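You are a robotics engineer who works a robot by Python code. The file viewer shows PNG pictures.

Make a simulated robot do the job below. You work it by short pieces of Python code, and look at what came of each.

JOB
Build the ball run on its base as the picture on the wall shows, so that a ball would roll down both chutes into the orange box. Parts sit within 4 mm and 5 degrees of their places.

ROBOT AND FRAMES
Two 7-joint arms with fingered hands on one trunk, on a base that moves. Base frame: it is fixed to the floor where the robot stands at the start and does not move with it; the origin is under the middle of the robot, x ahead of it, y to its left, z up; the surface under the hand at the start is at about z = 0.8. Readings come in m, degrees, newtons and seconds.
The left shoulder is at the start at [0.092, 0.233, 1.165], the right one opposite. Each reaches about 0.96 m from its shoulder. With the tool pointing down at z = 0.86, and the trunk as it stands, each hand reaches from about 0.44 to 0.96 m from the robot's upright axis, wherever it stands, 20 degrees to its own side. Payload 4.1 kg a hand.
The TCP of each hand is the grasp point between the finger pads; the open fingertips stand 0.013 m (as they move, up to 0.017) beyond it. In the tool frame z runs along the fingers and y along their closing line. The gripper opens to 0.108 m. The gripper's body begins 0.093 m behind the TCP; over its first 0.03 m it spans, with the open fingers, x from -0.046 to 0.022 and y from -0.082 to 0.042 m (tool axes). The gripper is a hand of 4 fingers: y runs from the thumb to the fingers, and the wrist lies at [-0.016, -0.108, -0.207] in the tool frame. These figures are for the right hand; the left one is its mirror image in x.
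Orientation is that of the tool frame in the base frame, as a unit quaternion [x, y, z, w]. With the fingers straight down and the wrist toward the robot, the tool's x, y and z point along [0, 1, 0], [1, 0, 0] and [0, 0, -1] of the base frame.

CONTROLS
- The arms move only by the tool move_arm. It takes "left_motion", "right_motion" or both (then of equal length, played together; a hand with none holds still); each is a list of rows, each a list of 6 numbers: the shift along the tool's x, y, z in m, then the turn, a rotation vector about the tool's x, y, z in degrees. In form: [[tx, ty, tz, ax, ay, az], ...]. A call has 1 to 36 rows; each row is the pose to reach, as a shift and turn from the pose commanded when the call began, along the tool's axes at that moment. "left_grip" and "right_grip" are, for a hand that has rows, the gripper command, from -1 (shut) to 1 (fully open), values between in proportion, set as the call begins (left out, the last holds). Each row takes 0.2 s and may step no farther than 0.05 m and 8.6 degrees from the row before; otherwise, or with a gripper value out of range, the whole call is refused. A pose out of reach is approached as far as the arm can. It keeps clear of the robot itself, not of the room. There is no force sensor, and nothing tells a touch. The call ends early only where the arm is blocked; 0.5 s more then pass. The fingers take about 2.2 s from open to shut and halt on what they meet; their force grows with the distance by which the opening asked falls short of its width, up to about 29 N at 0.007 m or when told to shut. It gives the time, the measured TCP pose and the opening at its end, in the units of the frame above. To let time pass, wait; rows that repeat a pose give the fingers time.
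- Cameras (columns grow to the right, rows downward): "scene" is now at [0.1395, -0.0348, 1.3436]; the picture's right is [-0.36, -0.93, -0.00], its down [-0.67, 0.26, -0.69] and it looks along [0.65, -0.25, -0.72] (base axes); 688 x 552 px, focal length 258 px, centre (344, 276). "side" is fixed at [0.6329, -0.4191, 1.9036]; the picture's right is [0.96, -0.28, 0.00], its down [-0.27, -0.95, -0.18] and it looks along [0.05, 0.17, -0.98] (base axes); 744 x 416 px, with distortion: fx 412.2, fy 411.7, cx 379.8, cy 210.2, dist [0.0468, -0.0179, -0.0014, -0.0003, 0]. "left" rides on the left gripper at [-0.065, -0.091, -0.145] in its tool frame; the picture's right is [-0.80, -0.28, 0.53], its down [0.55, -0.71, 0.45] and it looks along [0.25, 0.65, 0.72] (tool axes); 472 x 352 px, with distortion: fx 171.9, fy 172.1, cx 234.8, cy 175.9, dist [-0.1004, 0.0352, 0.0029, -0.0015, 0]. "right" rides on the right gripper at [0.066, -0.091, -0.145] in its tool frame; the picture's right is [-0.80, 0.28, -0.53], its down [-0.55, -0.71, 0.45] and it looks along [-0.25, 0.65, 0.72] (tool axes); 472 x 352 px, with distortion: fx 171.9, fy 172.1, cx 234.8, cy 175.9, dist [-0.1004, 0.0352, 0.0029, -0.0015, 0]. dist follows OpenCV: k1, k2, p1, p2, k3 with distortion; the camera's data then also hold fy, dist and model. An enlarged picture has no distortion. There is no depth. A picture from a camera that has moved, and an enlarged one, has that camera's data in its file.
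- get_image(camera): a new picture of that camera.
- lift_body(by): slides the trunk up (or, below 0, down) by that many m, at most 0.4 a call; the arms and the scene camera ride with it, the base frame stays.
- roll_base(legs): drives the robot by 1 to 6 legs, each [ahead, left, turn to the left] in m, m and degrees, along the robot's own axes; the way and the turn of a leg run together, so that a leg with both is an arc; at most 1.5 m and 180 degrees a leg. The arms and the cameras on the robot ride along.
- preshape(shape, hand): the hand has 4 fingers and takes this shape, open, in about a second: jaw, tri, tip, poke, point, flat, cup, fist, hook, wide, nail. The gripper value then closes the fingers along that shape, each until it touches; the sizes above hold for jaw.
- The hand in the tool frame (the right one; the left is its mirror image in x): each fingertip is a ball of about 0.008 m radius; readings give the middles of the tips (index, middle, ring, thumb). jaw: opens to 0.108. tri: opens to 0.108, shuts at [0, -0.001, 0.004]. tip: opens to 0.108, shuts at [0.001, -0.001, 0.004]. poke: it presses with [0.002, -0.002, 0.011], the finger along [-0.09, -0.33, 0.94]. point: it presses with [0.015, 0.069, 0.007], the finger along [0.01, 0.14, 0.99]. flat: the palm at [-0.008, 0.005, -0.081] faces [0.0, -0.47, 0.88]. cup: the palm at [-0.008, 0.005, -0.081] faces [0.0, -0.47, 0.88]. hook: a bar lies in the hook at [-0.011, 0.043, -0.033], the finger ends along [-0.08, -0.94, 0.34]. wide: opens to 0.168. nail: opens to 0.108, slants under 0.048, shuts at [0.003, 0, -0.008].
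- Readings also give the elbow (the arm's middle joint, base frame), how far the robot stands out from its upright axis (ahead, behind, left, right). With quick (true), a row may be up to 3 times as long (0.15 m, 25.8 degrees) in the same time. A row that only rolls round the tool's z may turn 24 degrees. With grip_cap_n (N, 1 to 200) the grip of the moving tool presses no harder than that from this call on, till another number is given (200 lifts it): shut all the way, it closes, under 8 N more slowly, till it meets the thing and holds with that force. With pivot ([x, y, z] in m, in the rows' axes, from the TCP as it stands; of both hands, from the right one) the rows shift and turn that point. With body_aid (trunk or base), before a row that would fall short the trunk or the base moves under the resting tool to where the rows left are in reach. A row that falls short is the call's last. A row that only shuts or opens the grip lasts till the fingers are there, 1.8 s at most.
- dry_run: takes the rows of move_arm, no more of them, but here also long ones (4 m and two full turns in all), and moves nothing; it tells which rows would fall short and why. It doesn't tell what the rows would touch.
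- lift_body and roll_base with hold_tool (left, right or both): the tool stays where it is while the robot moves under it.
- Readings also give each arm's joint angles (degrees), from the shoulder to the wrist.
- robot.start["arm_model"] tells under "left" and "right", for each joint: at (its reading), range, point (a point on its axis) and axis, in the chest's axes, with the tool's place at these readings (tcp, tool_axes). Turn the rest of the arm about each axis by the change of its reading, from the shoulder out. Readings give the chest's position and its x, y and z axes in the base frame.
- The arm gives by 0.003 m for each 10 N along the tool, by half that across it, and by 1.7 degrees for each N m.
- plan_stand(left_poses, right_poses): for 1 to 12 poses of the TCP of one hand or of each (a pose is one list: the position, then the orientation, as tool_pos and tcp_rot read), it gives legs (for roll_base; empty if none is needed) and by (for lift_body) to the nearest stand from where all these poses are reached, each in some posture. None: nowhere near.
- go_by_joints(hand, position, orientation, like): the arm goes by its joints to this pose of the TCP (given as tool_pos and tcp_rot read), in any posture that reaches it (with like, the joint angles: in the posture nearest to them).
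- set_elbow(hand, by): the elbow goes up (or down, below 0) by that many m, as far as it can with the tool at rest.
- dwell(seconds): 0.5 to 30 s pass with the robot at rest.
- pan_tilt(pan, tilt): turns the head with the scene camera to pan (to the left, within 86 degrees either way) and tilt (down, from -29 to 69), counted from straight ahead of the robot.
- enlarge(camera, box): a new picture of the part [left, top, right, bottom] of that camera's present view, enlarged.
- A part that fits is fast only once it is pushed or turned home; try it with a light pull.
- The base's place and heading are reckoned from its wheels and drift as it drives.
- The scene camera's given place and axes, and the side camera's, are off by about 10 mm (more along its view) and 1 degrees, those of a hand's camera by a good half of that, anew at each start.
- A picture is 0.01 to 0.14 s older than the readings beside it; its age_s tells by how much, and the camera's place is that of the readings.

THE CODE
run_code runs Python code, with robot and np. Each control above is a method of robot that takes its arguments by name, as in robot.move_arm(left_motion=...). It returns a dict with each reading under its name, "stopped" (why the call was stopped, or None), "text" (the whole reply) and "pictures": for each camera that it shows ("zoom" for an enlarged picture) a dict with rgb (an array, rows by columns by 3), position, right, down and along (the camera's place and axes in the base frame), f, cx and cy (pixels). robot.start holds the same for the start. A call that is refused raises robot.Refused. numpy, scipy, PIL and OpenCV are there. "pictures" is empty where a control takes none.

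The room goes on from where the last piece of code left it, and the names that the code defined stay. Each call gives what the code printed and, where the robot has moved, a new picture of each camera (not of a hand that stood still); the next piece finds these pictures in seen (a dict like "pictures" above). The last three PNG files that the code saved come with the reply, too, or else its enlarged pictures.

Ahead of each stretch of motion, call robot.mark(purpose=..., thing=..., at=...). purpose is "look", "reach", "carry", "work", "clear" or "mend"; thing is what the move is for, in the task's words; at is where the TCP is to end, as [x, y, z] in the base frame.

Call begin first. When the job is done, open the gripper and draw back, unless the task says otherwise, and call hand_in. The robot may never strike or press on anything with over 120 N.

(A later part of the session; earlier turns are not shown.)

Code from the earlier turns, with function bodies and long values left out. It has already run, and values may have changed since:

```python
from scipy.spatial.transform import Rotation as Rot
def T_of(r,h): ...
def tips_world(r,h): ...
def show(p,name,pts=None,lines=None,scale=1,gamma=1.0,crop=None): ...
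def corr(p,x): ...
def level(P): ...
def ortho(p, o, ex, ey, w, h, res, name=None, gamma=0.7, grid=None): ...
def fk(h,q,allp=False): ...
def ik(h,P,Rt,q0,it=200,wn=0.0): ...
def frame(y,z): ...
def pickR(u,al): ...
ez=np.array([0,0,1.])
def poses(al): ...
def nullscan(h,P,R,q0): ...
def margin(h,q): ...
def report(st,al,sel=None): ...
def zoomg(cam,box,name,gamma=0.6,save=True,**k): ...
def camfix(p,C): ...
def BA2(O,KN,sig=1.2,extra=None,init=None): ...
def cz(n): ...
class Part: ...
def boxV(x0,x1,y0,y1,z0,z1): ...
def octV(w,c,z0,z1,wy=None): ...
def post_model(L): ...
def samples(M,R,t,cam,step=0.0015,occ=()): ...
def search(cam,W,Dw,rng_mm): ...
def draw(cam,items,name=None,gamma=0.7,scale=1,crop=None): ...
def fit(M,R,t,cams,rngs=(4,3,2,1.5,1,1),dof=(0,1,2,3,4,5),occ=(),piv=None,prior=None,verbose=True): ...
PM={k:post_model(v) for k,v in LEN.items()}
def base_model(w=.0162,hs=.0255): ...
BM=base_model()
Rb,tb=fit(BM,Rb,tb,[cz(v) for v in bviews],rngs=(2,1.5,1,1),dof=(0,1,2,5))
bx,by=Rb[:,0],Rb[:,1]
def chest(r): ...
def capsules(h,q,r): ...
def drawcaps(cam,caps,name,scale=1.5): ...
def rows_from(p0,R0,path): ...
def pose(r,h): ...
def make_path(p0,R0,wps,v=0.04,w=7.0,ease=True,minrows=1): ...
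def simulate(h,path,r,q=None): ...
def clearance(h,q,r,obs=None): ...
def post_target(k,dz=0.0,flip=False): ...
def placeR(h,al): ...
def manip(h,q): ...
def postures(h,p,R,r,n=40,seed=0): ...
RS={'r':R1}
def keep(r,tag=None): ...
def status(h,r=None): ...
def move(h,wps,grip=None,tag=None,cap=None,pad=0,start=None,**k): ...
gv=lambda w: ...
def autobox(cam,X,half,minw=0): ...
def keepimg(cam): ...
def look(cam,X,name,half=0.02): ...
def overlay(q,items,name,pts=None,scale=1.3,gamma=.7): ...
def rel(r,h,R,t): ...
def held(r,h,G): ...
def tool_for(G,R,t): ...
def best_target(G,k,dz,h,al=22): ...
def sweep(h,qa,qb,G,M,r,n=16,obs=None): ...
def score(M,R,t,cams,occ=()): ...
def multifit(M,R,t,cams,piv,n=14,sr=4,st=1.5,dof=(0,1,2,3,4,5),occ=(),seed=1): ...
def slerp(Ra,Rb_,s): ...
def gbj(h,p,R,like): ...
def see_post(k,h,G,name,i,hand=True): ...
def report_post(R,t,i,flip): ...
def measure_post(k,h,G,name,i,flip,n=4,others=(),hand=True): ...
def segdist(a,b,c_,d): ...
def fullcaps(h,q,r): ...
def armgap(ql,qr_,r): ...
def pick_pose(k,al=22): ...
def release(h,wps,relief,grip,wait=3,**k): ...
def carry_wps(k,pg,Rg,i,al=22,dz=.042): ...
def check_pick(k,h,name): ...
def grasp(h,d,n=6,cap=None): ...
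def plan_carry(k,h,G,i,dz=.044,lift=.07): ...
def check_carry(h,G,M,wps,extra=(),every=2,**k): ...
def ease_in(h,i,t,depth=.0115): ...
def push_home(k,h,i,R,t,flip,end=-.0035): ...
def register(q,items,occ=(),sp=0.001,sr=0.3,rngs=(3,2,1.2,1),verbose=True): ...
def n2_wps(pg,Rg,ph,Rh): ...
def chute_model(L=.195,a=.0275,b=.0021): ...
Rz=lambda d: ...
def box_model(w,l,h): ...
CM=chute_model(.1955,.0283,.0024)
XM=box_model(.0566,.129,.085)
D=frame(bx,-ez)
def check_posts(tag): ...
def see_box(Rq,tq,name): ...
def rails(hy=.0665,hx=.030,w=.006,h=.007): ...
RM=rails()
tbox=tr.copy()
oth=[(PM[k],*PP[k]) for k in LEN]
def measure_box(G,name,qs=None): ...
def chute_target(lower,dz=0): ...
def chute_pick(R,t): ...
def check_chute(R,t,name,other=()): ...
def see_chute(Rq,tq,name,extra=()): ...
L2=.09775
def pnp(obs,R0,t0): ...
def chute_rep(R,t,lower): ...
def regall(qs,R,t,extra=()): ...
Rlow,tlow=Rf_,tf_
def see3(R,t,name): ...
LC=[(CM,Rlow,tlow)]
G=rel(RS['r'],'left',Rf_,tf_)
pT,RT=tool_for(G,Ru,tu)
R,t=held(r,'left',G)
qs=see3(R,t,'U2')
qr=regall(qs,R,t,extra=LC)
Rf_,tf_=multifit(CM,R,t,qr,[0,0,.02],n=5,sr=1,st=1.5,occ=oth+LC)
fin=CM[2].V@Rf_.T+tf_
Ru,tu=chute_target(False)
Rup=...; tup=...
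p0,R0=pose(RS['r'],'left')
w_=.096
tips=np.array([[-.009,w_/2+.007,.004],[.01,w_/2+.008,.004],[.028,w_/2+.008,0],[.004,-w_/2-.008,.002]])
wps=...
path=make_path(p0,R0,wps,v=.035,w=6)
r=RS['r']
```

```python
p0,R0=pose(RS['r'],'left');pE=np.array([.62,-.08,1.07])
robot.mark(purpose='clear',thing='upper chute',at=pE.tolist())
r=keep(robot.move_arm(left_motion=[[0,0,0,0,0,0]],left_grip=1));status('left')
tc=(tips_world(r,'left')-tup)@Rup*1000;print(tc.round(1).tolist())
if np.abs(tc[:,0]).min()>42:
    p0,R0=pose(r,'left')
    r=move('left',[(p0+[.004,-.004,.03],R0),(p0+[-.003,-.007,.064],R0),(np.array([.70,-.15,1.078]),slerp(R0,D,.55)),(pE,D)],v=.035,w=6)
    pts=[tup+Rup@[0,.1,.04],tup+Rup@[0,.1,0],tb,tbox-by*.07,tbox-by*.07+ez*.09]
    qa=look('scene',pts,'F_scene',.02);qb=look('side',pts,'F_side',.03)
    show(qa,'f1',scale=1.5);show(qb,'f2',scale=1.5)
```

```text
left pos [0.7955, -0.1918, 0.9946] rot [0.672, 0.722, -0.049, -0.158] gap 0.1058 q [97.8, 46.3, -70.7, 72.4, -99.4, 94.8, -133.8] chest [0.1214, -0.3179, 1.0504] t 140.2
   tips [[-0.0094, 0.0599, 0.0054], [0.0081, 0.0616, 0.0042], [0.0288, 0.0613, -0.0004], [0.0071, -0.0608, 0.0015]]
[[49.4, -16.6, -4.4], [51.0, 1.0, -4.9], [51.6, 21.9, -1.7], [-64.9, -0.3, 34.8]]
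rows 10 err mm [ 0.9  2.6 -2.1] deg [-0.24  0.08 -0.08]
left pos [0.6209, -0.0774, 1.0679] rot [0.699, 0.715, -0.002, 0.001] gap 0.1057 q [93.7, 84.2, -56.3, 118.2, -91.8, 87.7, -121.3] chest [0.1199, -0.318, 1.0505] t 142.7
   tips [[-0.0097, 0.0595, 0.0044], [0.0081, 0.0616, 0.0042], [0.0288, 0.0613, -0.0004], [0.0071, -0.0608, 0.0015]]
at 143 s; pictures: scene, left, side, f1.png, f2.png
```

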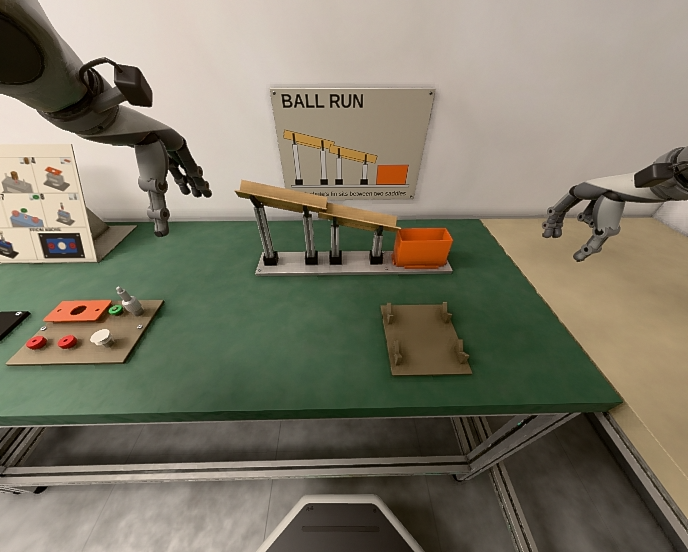

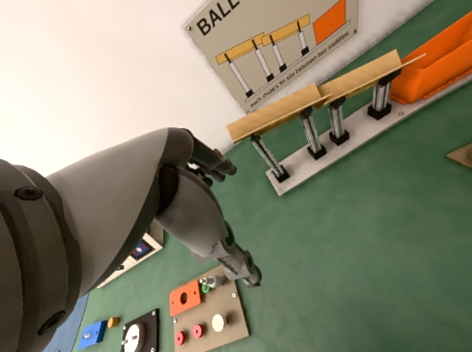

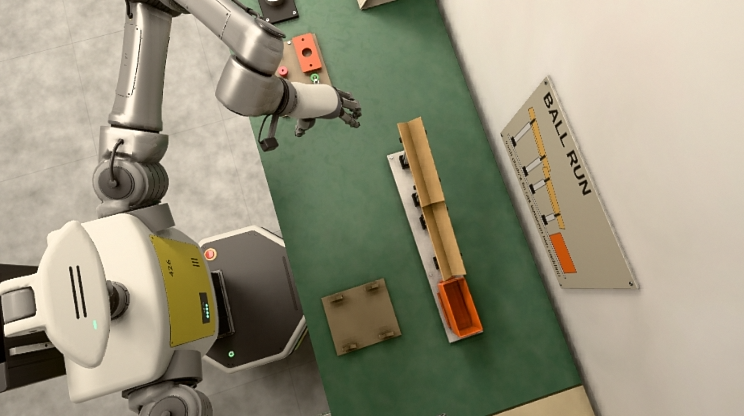

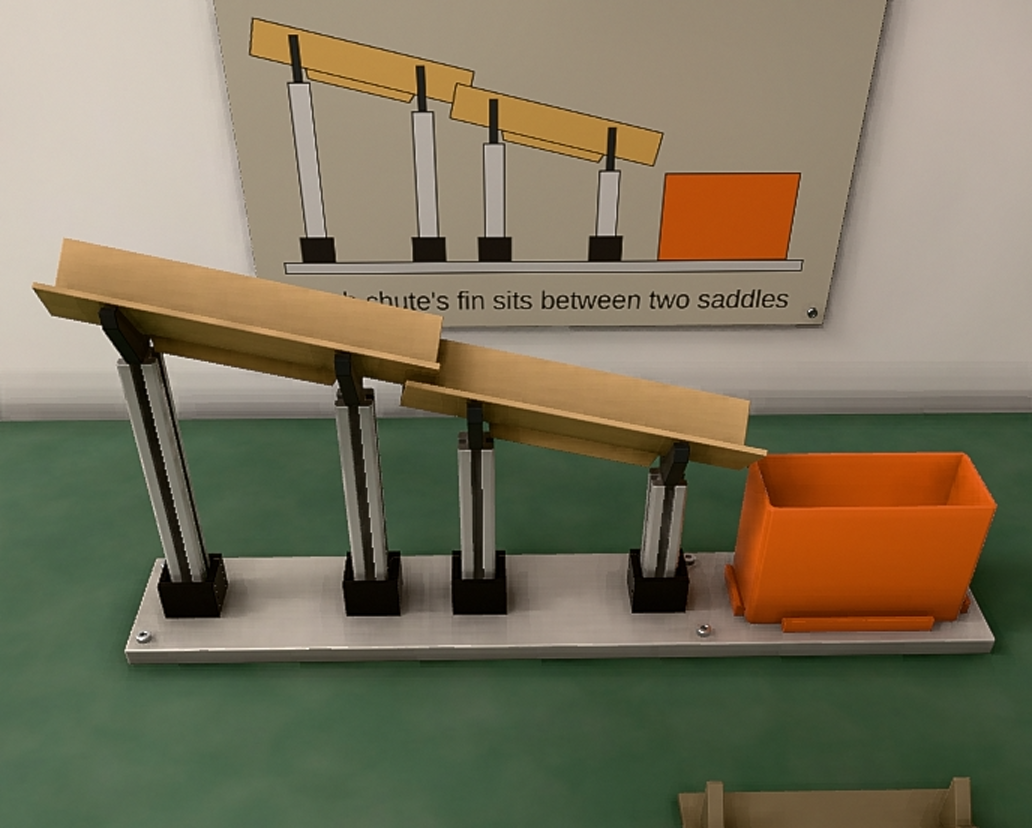

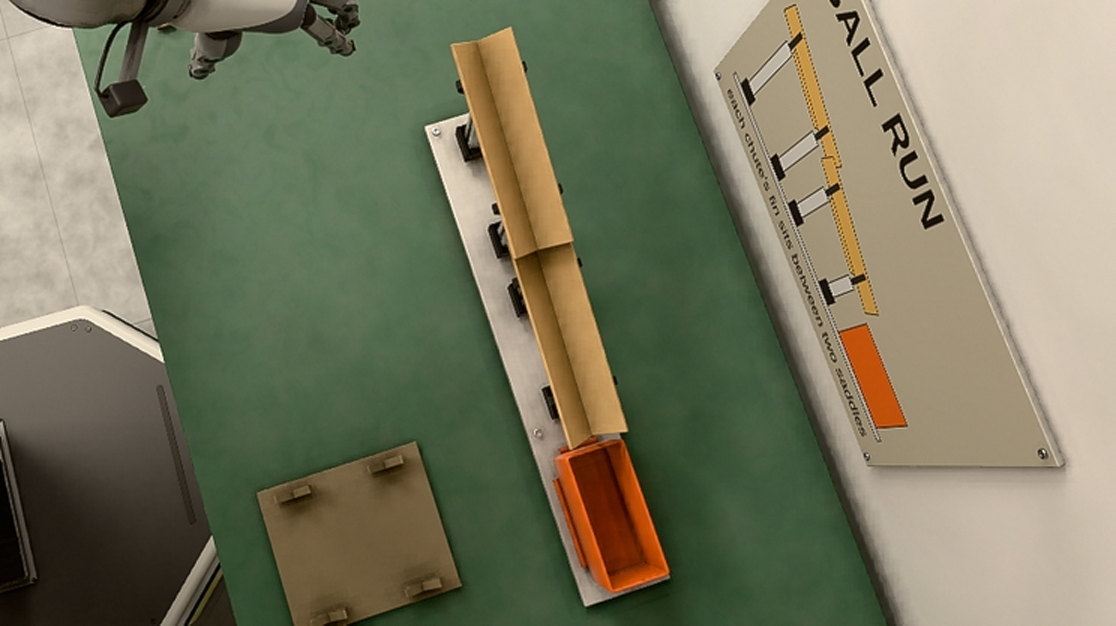

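```python
UC=[(CM,Rup,tup)]
for nm,lower,(R_,t_),occ_ in (('upper',False,(Rup,tup),LC),('lower',True,(Rlow,tlow),UC)):
    pts=[t_+R_@[0,s*.1,z] for s in(1,-1) for z in(-.03,.04)]
    qq=[look('scene',pts,'V_scene',.025),look('side',pts,'V_side',.03)]
    qq=[register(q,oth+[(BM,Rb,tb),(XM,Rb,tbox)],occ=LC+UC,sp=.0002,sr=.03,verbose=False) for q in qq]
    Rv,tv=fit(CM,R_,t_,qq,rngs=(2,1.5,1,1),occ=oth+occ_);print(nm,end=' ');chute_rep(Rv,tv,lower)
    if lower: Rlow,tlow=Rv,tv
    else: Rup,tup=Rv,tv
LC=[(CM,Rlow,tlow)];UC=[(CM,Rup,tup)]
EXTRA=[(XM,Rb,tbox)]+LC+UC
q1,q2=check_posts('V')
pts=[tbox+[0,s*.075,z] for s in(1,-1) for z in(0,.09)]
qx=[look('scene',pts,'VX_scene',.02),look('side',pts,'VX_side',.04),look('right',pts,'VX_r',.03)]
Rx,tx=fit(XM,Rb,tbox,qx[:2],rngs=(2,1.5,1,1),occ=LC);print('box',((tx-tbox)@Rb*1000).round(1),Rot.from_matrix(Rb.T@Rx).as_rotvec(degrees=True).round(1),'in base',((tx-tb)@Rb*1000).round(1))
print('rails',[(p.V.min(0).round(4).tolist(),p.V.max(0).round(4).tolist()) for p in RM])
show(qx[0],'f1',scale=1.3,gamma=.8);show(qx[2],'f2',scale=2,gamma=.8)
qw=look('scene',[[1.05,-.15,1.07],[1.05,-.56,.86]],'W',.02);show(qw,'f3',scale=1.5)
```

```text
fit n [408, 365] med res px [np.float64(0.17), np.float64(0.25)] sd [0.04 0.05 0.03 0.03 0.04 0.03]
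upper off (bx,by,z) mm [-0.3 -1.1 -0.9] rot about (bx,by,z) [ 0.  -0.3 -0.4] at upper saddle [-0.  -1.1 -0.9] at lower [-0.6 -1.1 -0.9]
fit n [427, 306] med res px [np.float64(0.25), np.float64(0.25)] sd [0.04 0.06 0.04 0.03 0.05 0.03]
lower off (bx,by,z) mm [-0.8  0.4  0.3] rot about (bx,by,z) [ 0.  -0.4  0. ] at upper saddle [-0.8  0.4  0.3] at lower [-0.7  0.4  0.2]
A foot rel socket mm [-0.1 -0.5  1.4] rot deg [-0.07  0.18  0.38]
C foot rel socket mm [-0.4  0.   0.9] rot deg [0.   0.13 1.01]
N1 foot rel socket mm [-6.9 -0.1  0.6] rot deg [-0.    2.78  0.39]
N2 foot rel socket mm [-4.1  1.2  3.2] rot deg [ 0.32  0.59 -0.38]
fit n [280, 344] med res px [np.float64(0.27), np.float64(0.24)] sd [0.04 0.04 0.06 0.05 0.05 0.05]
box [-1.   2.   0.4] [0.4 0.8 0.1] in base [  -0.7 -402.     0.4]
rails [([-0.0205, 0.0665, 0.0], [0.0205, 0.0725, 0.007]), ([0.03, -0.0455, 0.0], [0.036, 0.0455, 0.007]), ([-0.0205, -0.0725, 0.0], [0.0205, -0.0665, 0.007]), ([-0.036, -0.0455, 0.0], [-0.03, 0.0455, 0.007])]
at 143 s; pictures: f1.png, f2.png, f3.png
```

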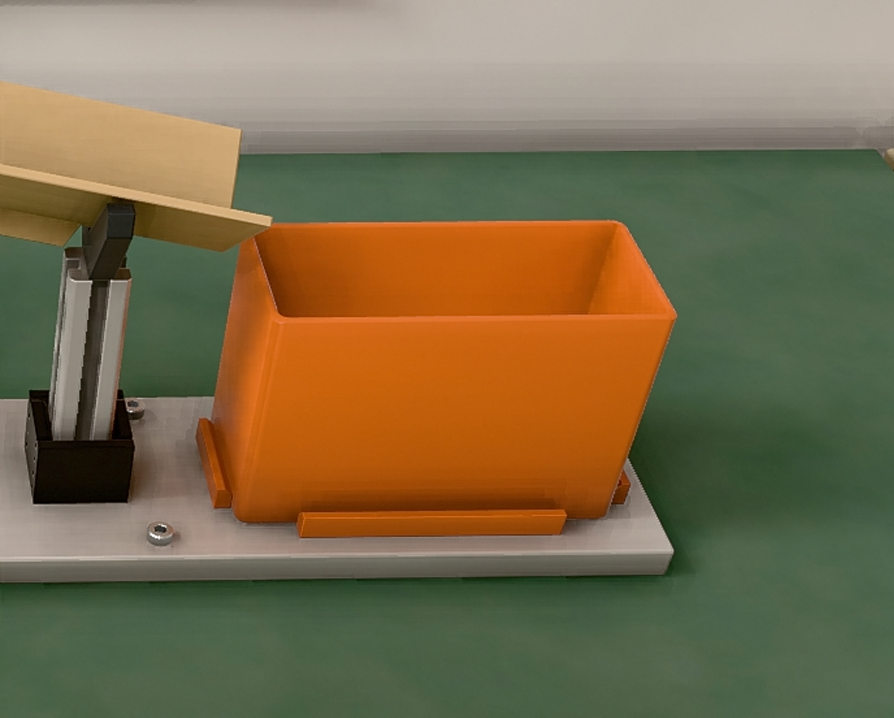

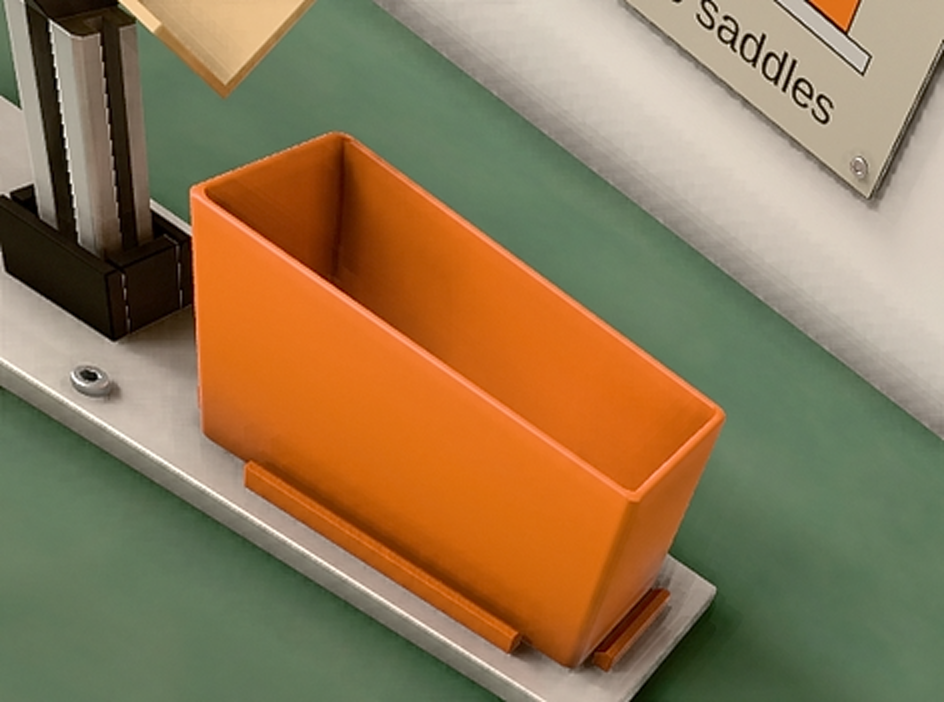

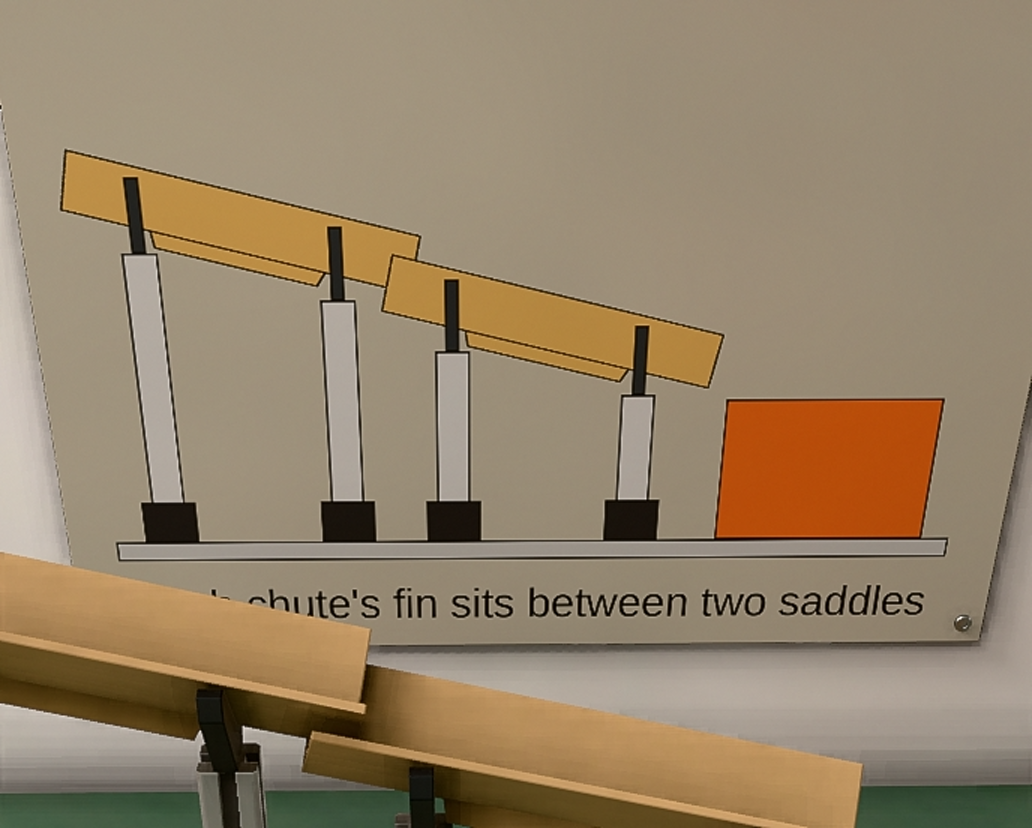

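```python
pts=[tb-by*.175,tb-by*.175+ez*.14,tb-by*.285,tb-by*.285+ez*.12]
ql=look('left',pts+[tb,tb+ez*.19],'V_l',.02);qr_=look('right',pts,'V_r',.02)
ql=register(ql,[(BM,Rb,tb),(XM,Rb,tbox)]+LC+UC,occ=oth,sp=.001,sr=.2);qr_=register(qr_,[(BM,Rb,tb),(XM,Rb,tbox)]+LC,occ=oth,sp=.001,sr=.2)
it=[]
for k,i in (('A',0),('C',1),('N1',2),('N2',3)):
    R_,t_=fit(PM[k],*post_target(i,.0013),[q1,ql]+([qr_] if i>1 else []),occ=[(BM,Rb,tb)]+EXTRA,rngs=(2,1.2,1),verbose=False);print(k,end=' ');report_post(R_,t_,i,False);it.append((PM[k],R_,t_))
overlay(qr_,it+[(BM,Rb,tb)]+LC,'f1',scale=2);overlay(ql,it+[(BM,Rb,tb)]+LC+UC,'f2',scale=2)
# wall picture on the plane x=1.048
def onwall(uv):
    u=(np.array(uv,float)+.5)/1.5-.5;d=qw['along']+qw['right']*(u[0]-qw['cx'])/qw['f']+qw['down']*(u[1]-qw['cy'])/qw['f']
    n=bx;s=((np.array([1.048,-.35,0])-qw['position'])@n)/(d@n);X=qw['position']+s*d;return np.array([X@by,X[2]])
W_={k:onwall(v) for k,v in dict(s1=(172,542),s4=(630,539),uL=(61,210),lL=(382,311),lR=(709,388),uTL=(65,150),uTR=(420,236),lTL=(393,256),lTR=(724,335),bL=(715,538),bR=(921,537),bTL=(728,401)).items()}
sc=.285/np.linalg.norm(W_['s1']-W_['s4'])
print({k:((v-W_['s1'])*sc*1000).round(1).tolist() for k,v in W_.items()})
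f=lambda R_,t_,p:(((t_+R_@p-tb)@Rb)[1:]*1000).round(1).tolist()
print('built: uL',f(Rup,tup,[0,L2,0]),'uTL',f(Rup,tup,[0,L2,.0307]),'uTR',f(Rup,tup,[0,-L2,.0307]),'lL',f(Rlow,tlow,[0,L2,0]),'lR',f(Rlow,tlow,[0,-L2,0]),'lTL',f(Rlow,tlow,[0,L2,.0307]),'lTR',f(Rlow,tlow,[0,-L2,.0307]))
```

```text
reg left [1.7 1.1 1.3] [ 0.1  -0.25  0.03] n 1410 med 0.25
reg right [0.9 3.3 0.3] [0.31 0.07 0.02] n 695 med 0.5
A foot rel socket mm [ 0.7 -0.1  0.3] rot deg [-0.06  0.43  0.22]
C foot rel socket mm [-1.   0.   0.9] rot deg [0.05 0.35 0.74]
N1 foot rel socket mm [-0.4 -0.   1.4] rot deg [ 0.13  0.24 -0.06]
N2 foot rel socket mm [0.1 0.1 0.9] rot deg [0.05 0.18 0.  ]
{'s1': [0.0, 0.0], 's4': [-285.0, 0.2], 'uL': [39.6, 187.9], 'lL': [-135.1, 134.9], 'lR': [-326.6, 91.4], 'uTL': [32.9, 217.4], 'uTR': [-157.7, 174.3], 'lTL': [-142.3, 164.0], 'lTR': [-332.7, 121.1], 'bL': [-338.2, 0.5], 'bR': [-467.5, 0.4], 'bTL': [-338.5, 83.9]}
built: uL [39.2, 188.2] uTL [32.4, 218.1] uTR [-158.2, 174.8] lL [-134.3, 136.2] lR [-324.9, 92.7] lTL [-141.1, 166.1] lTR [-331.7, 122.6]
at 143 s; pictures: f1.png, f2.png
```

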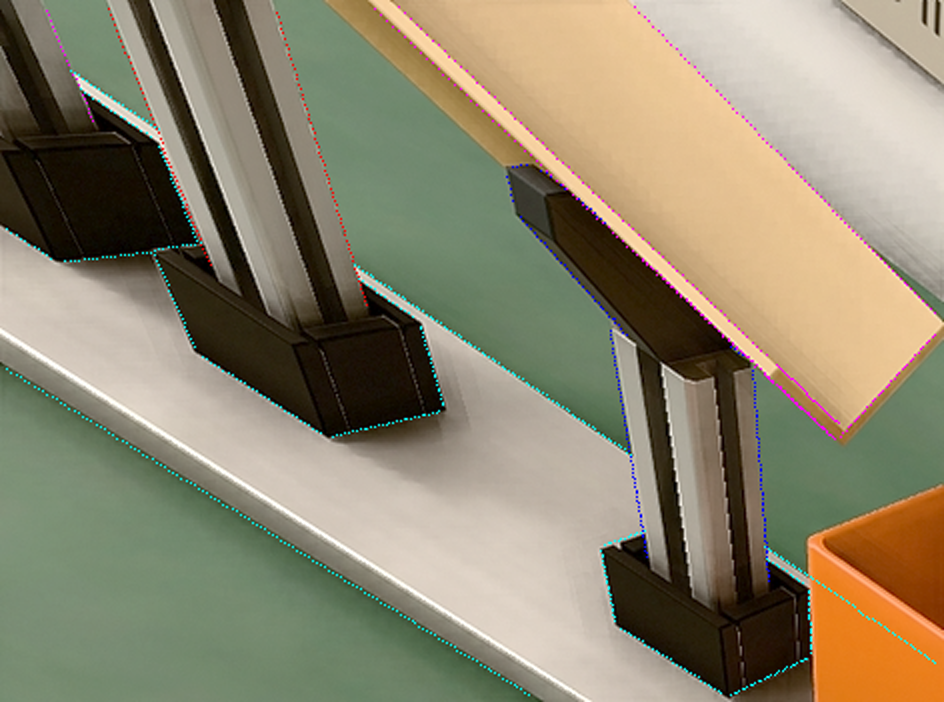

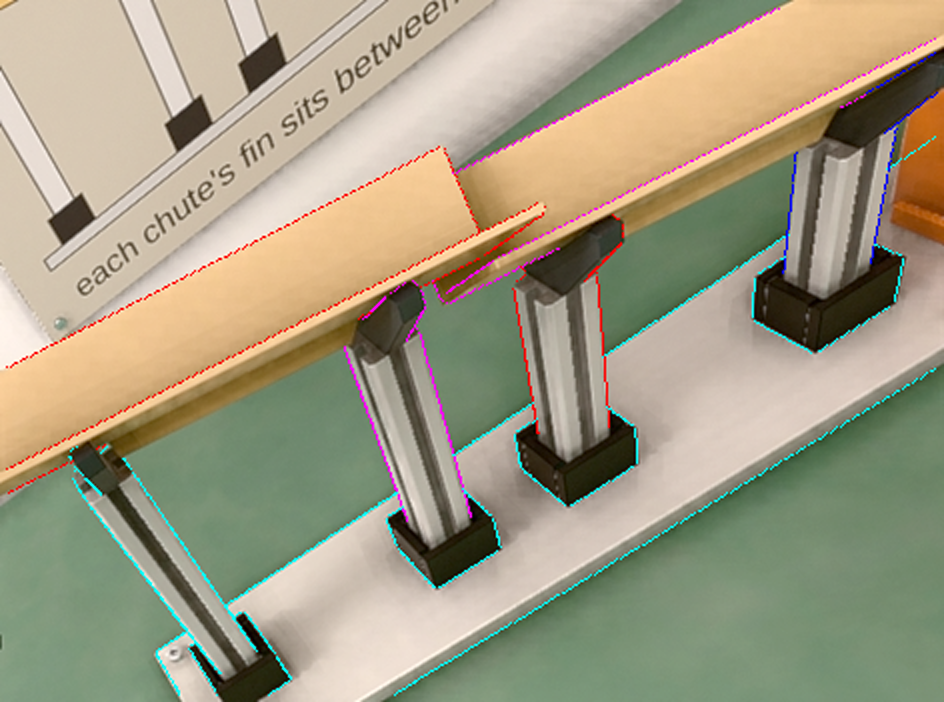

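Request:
hand_in()

```text
Handed in.
```

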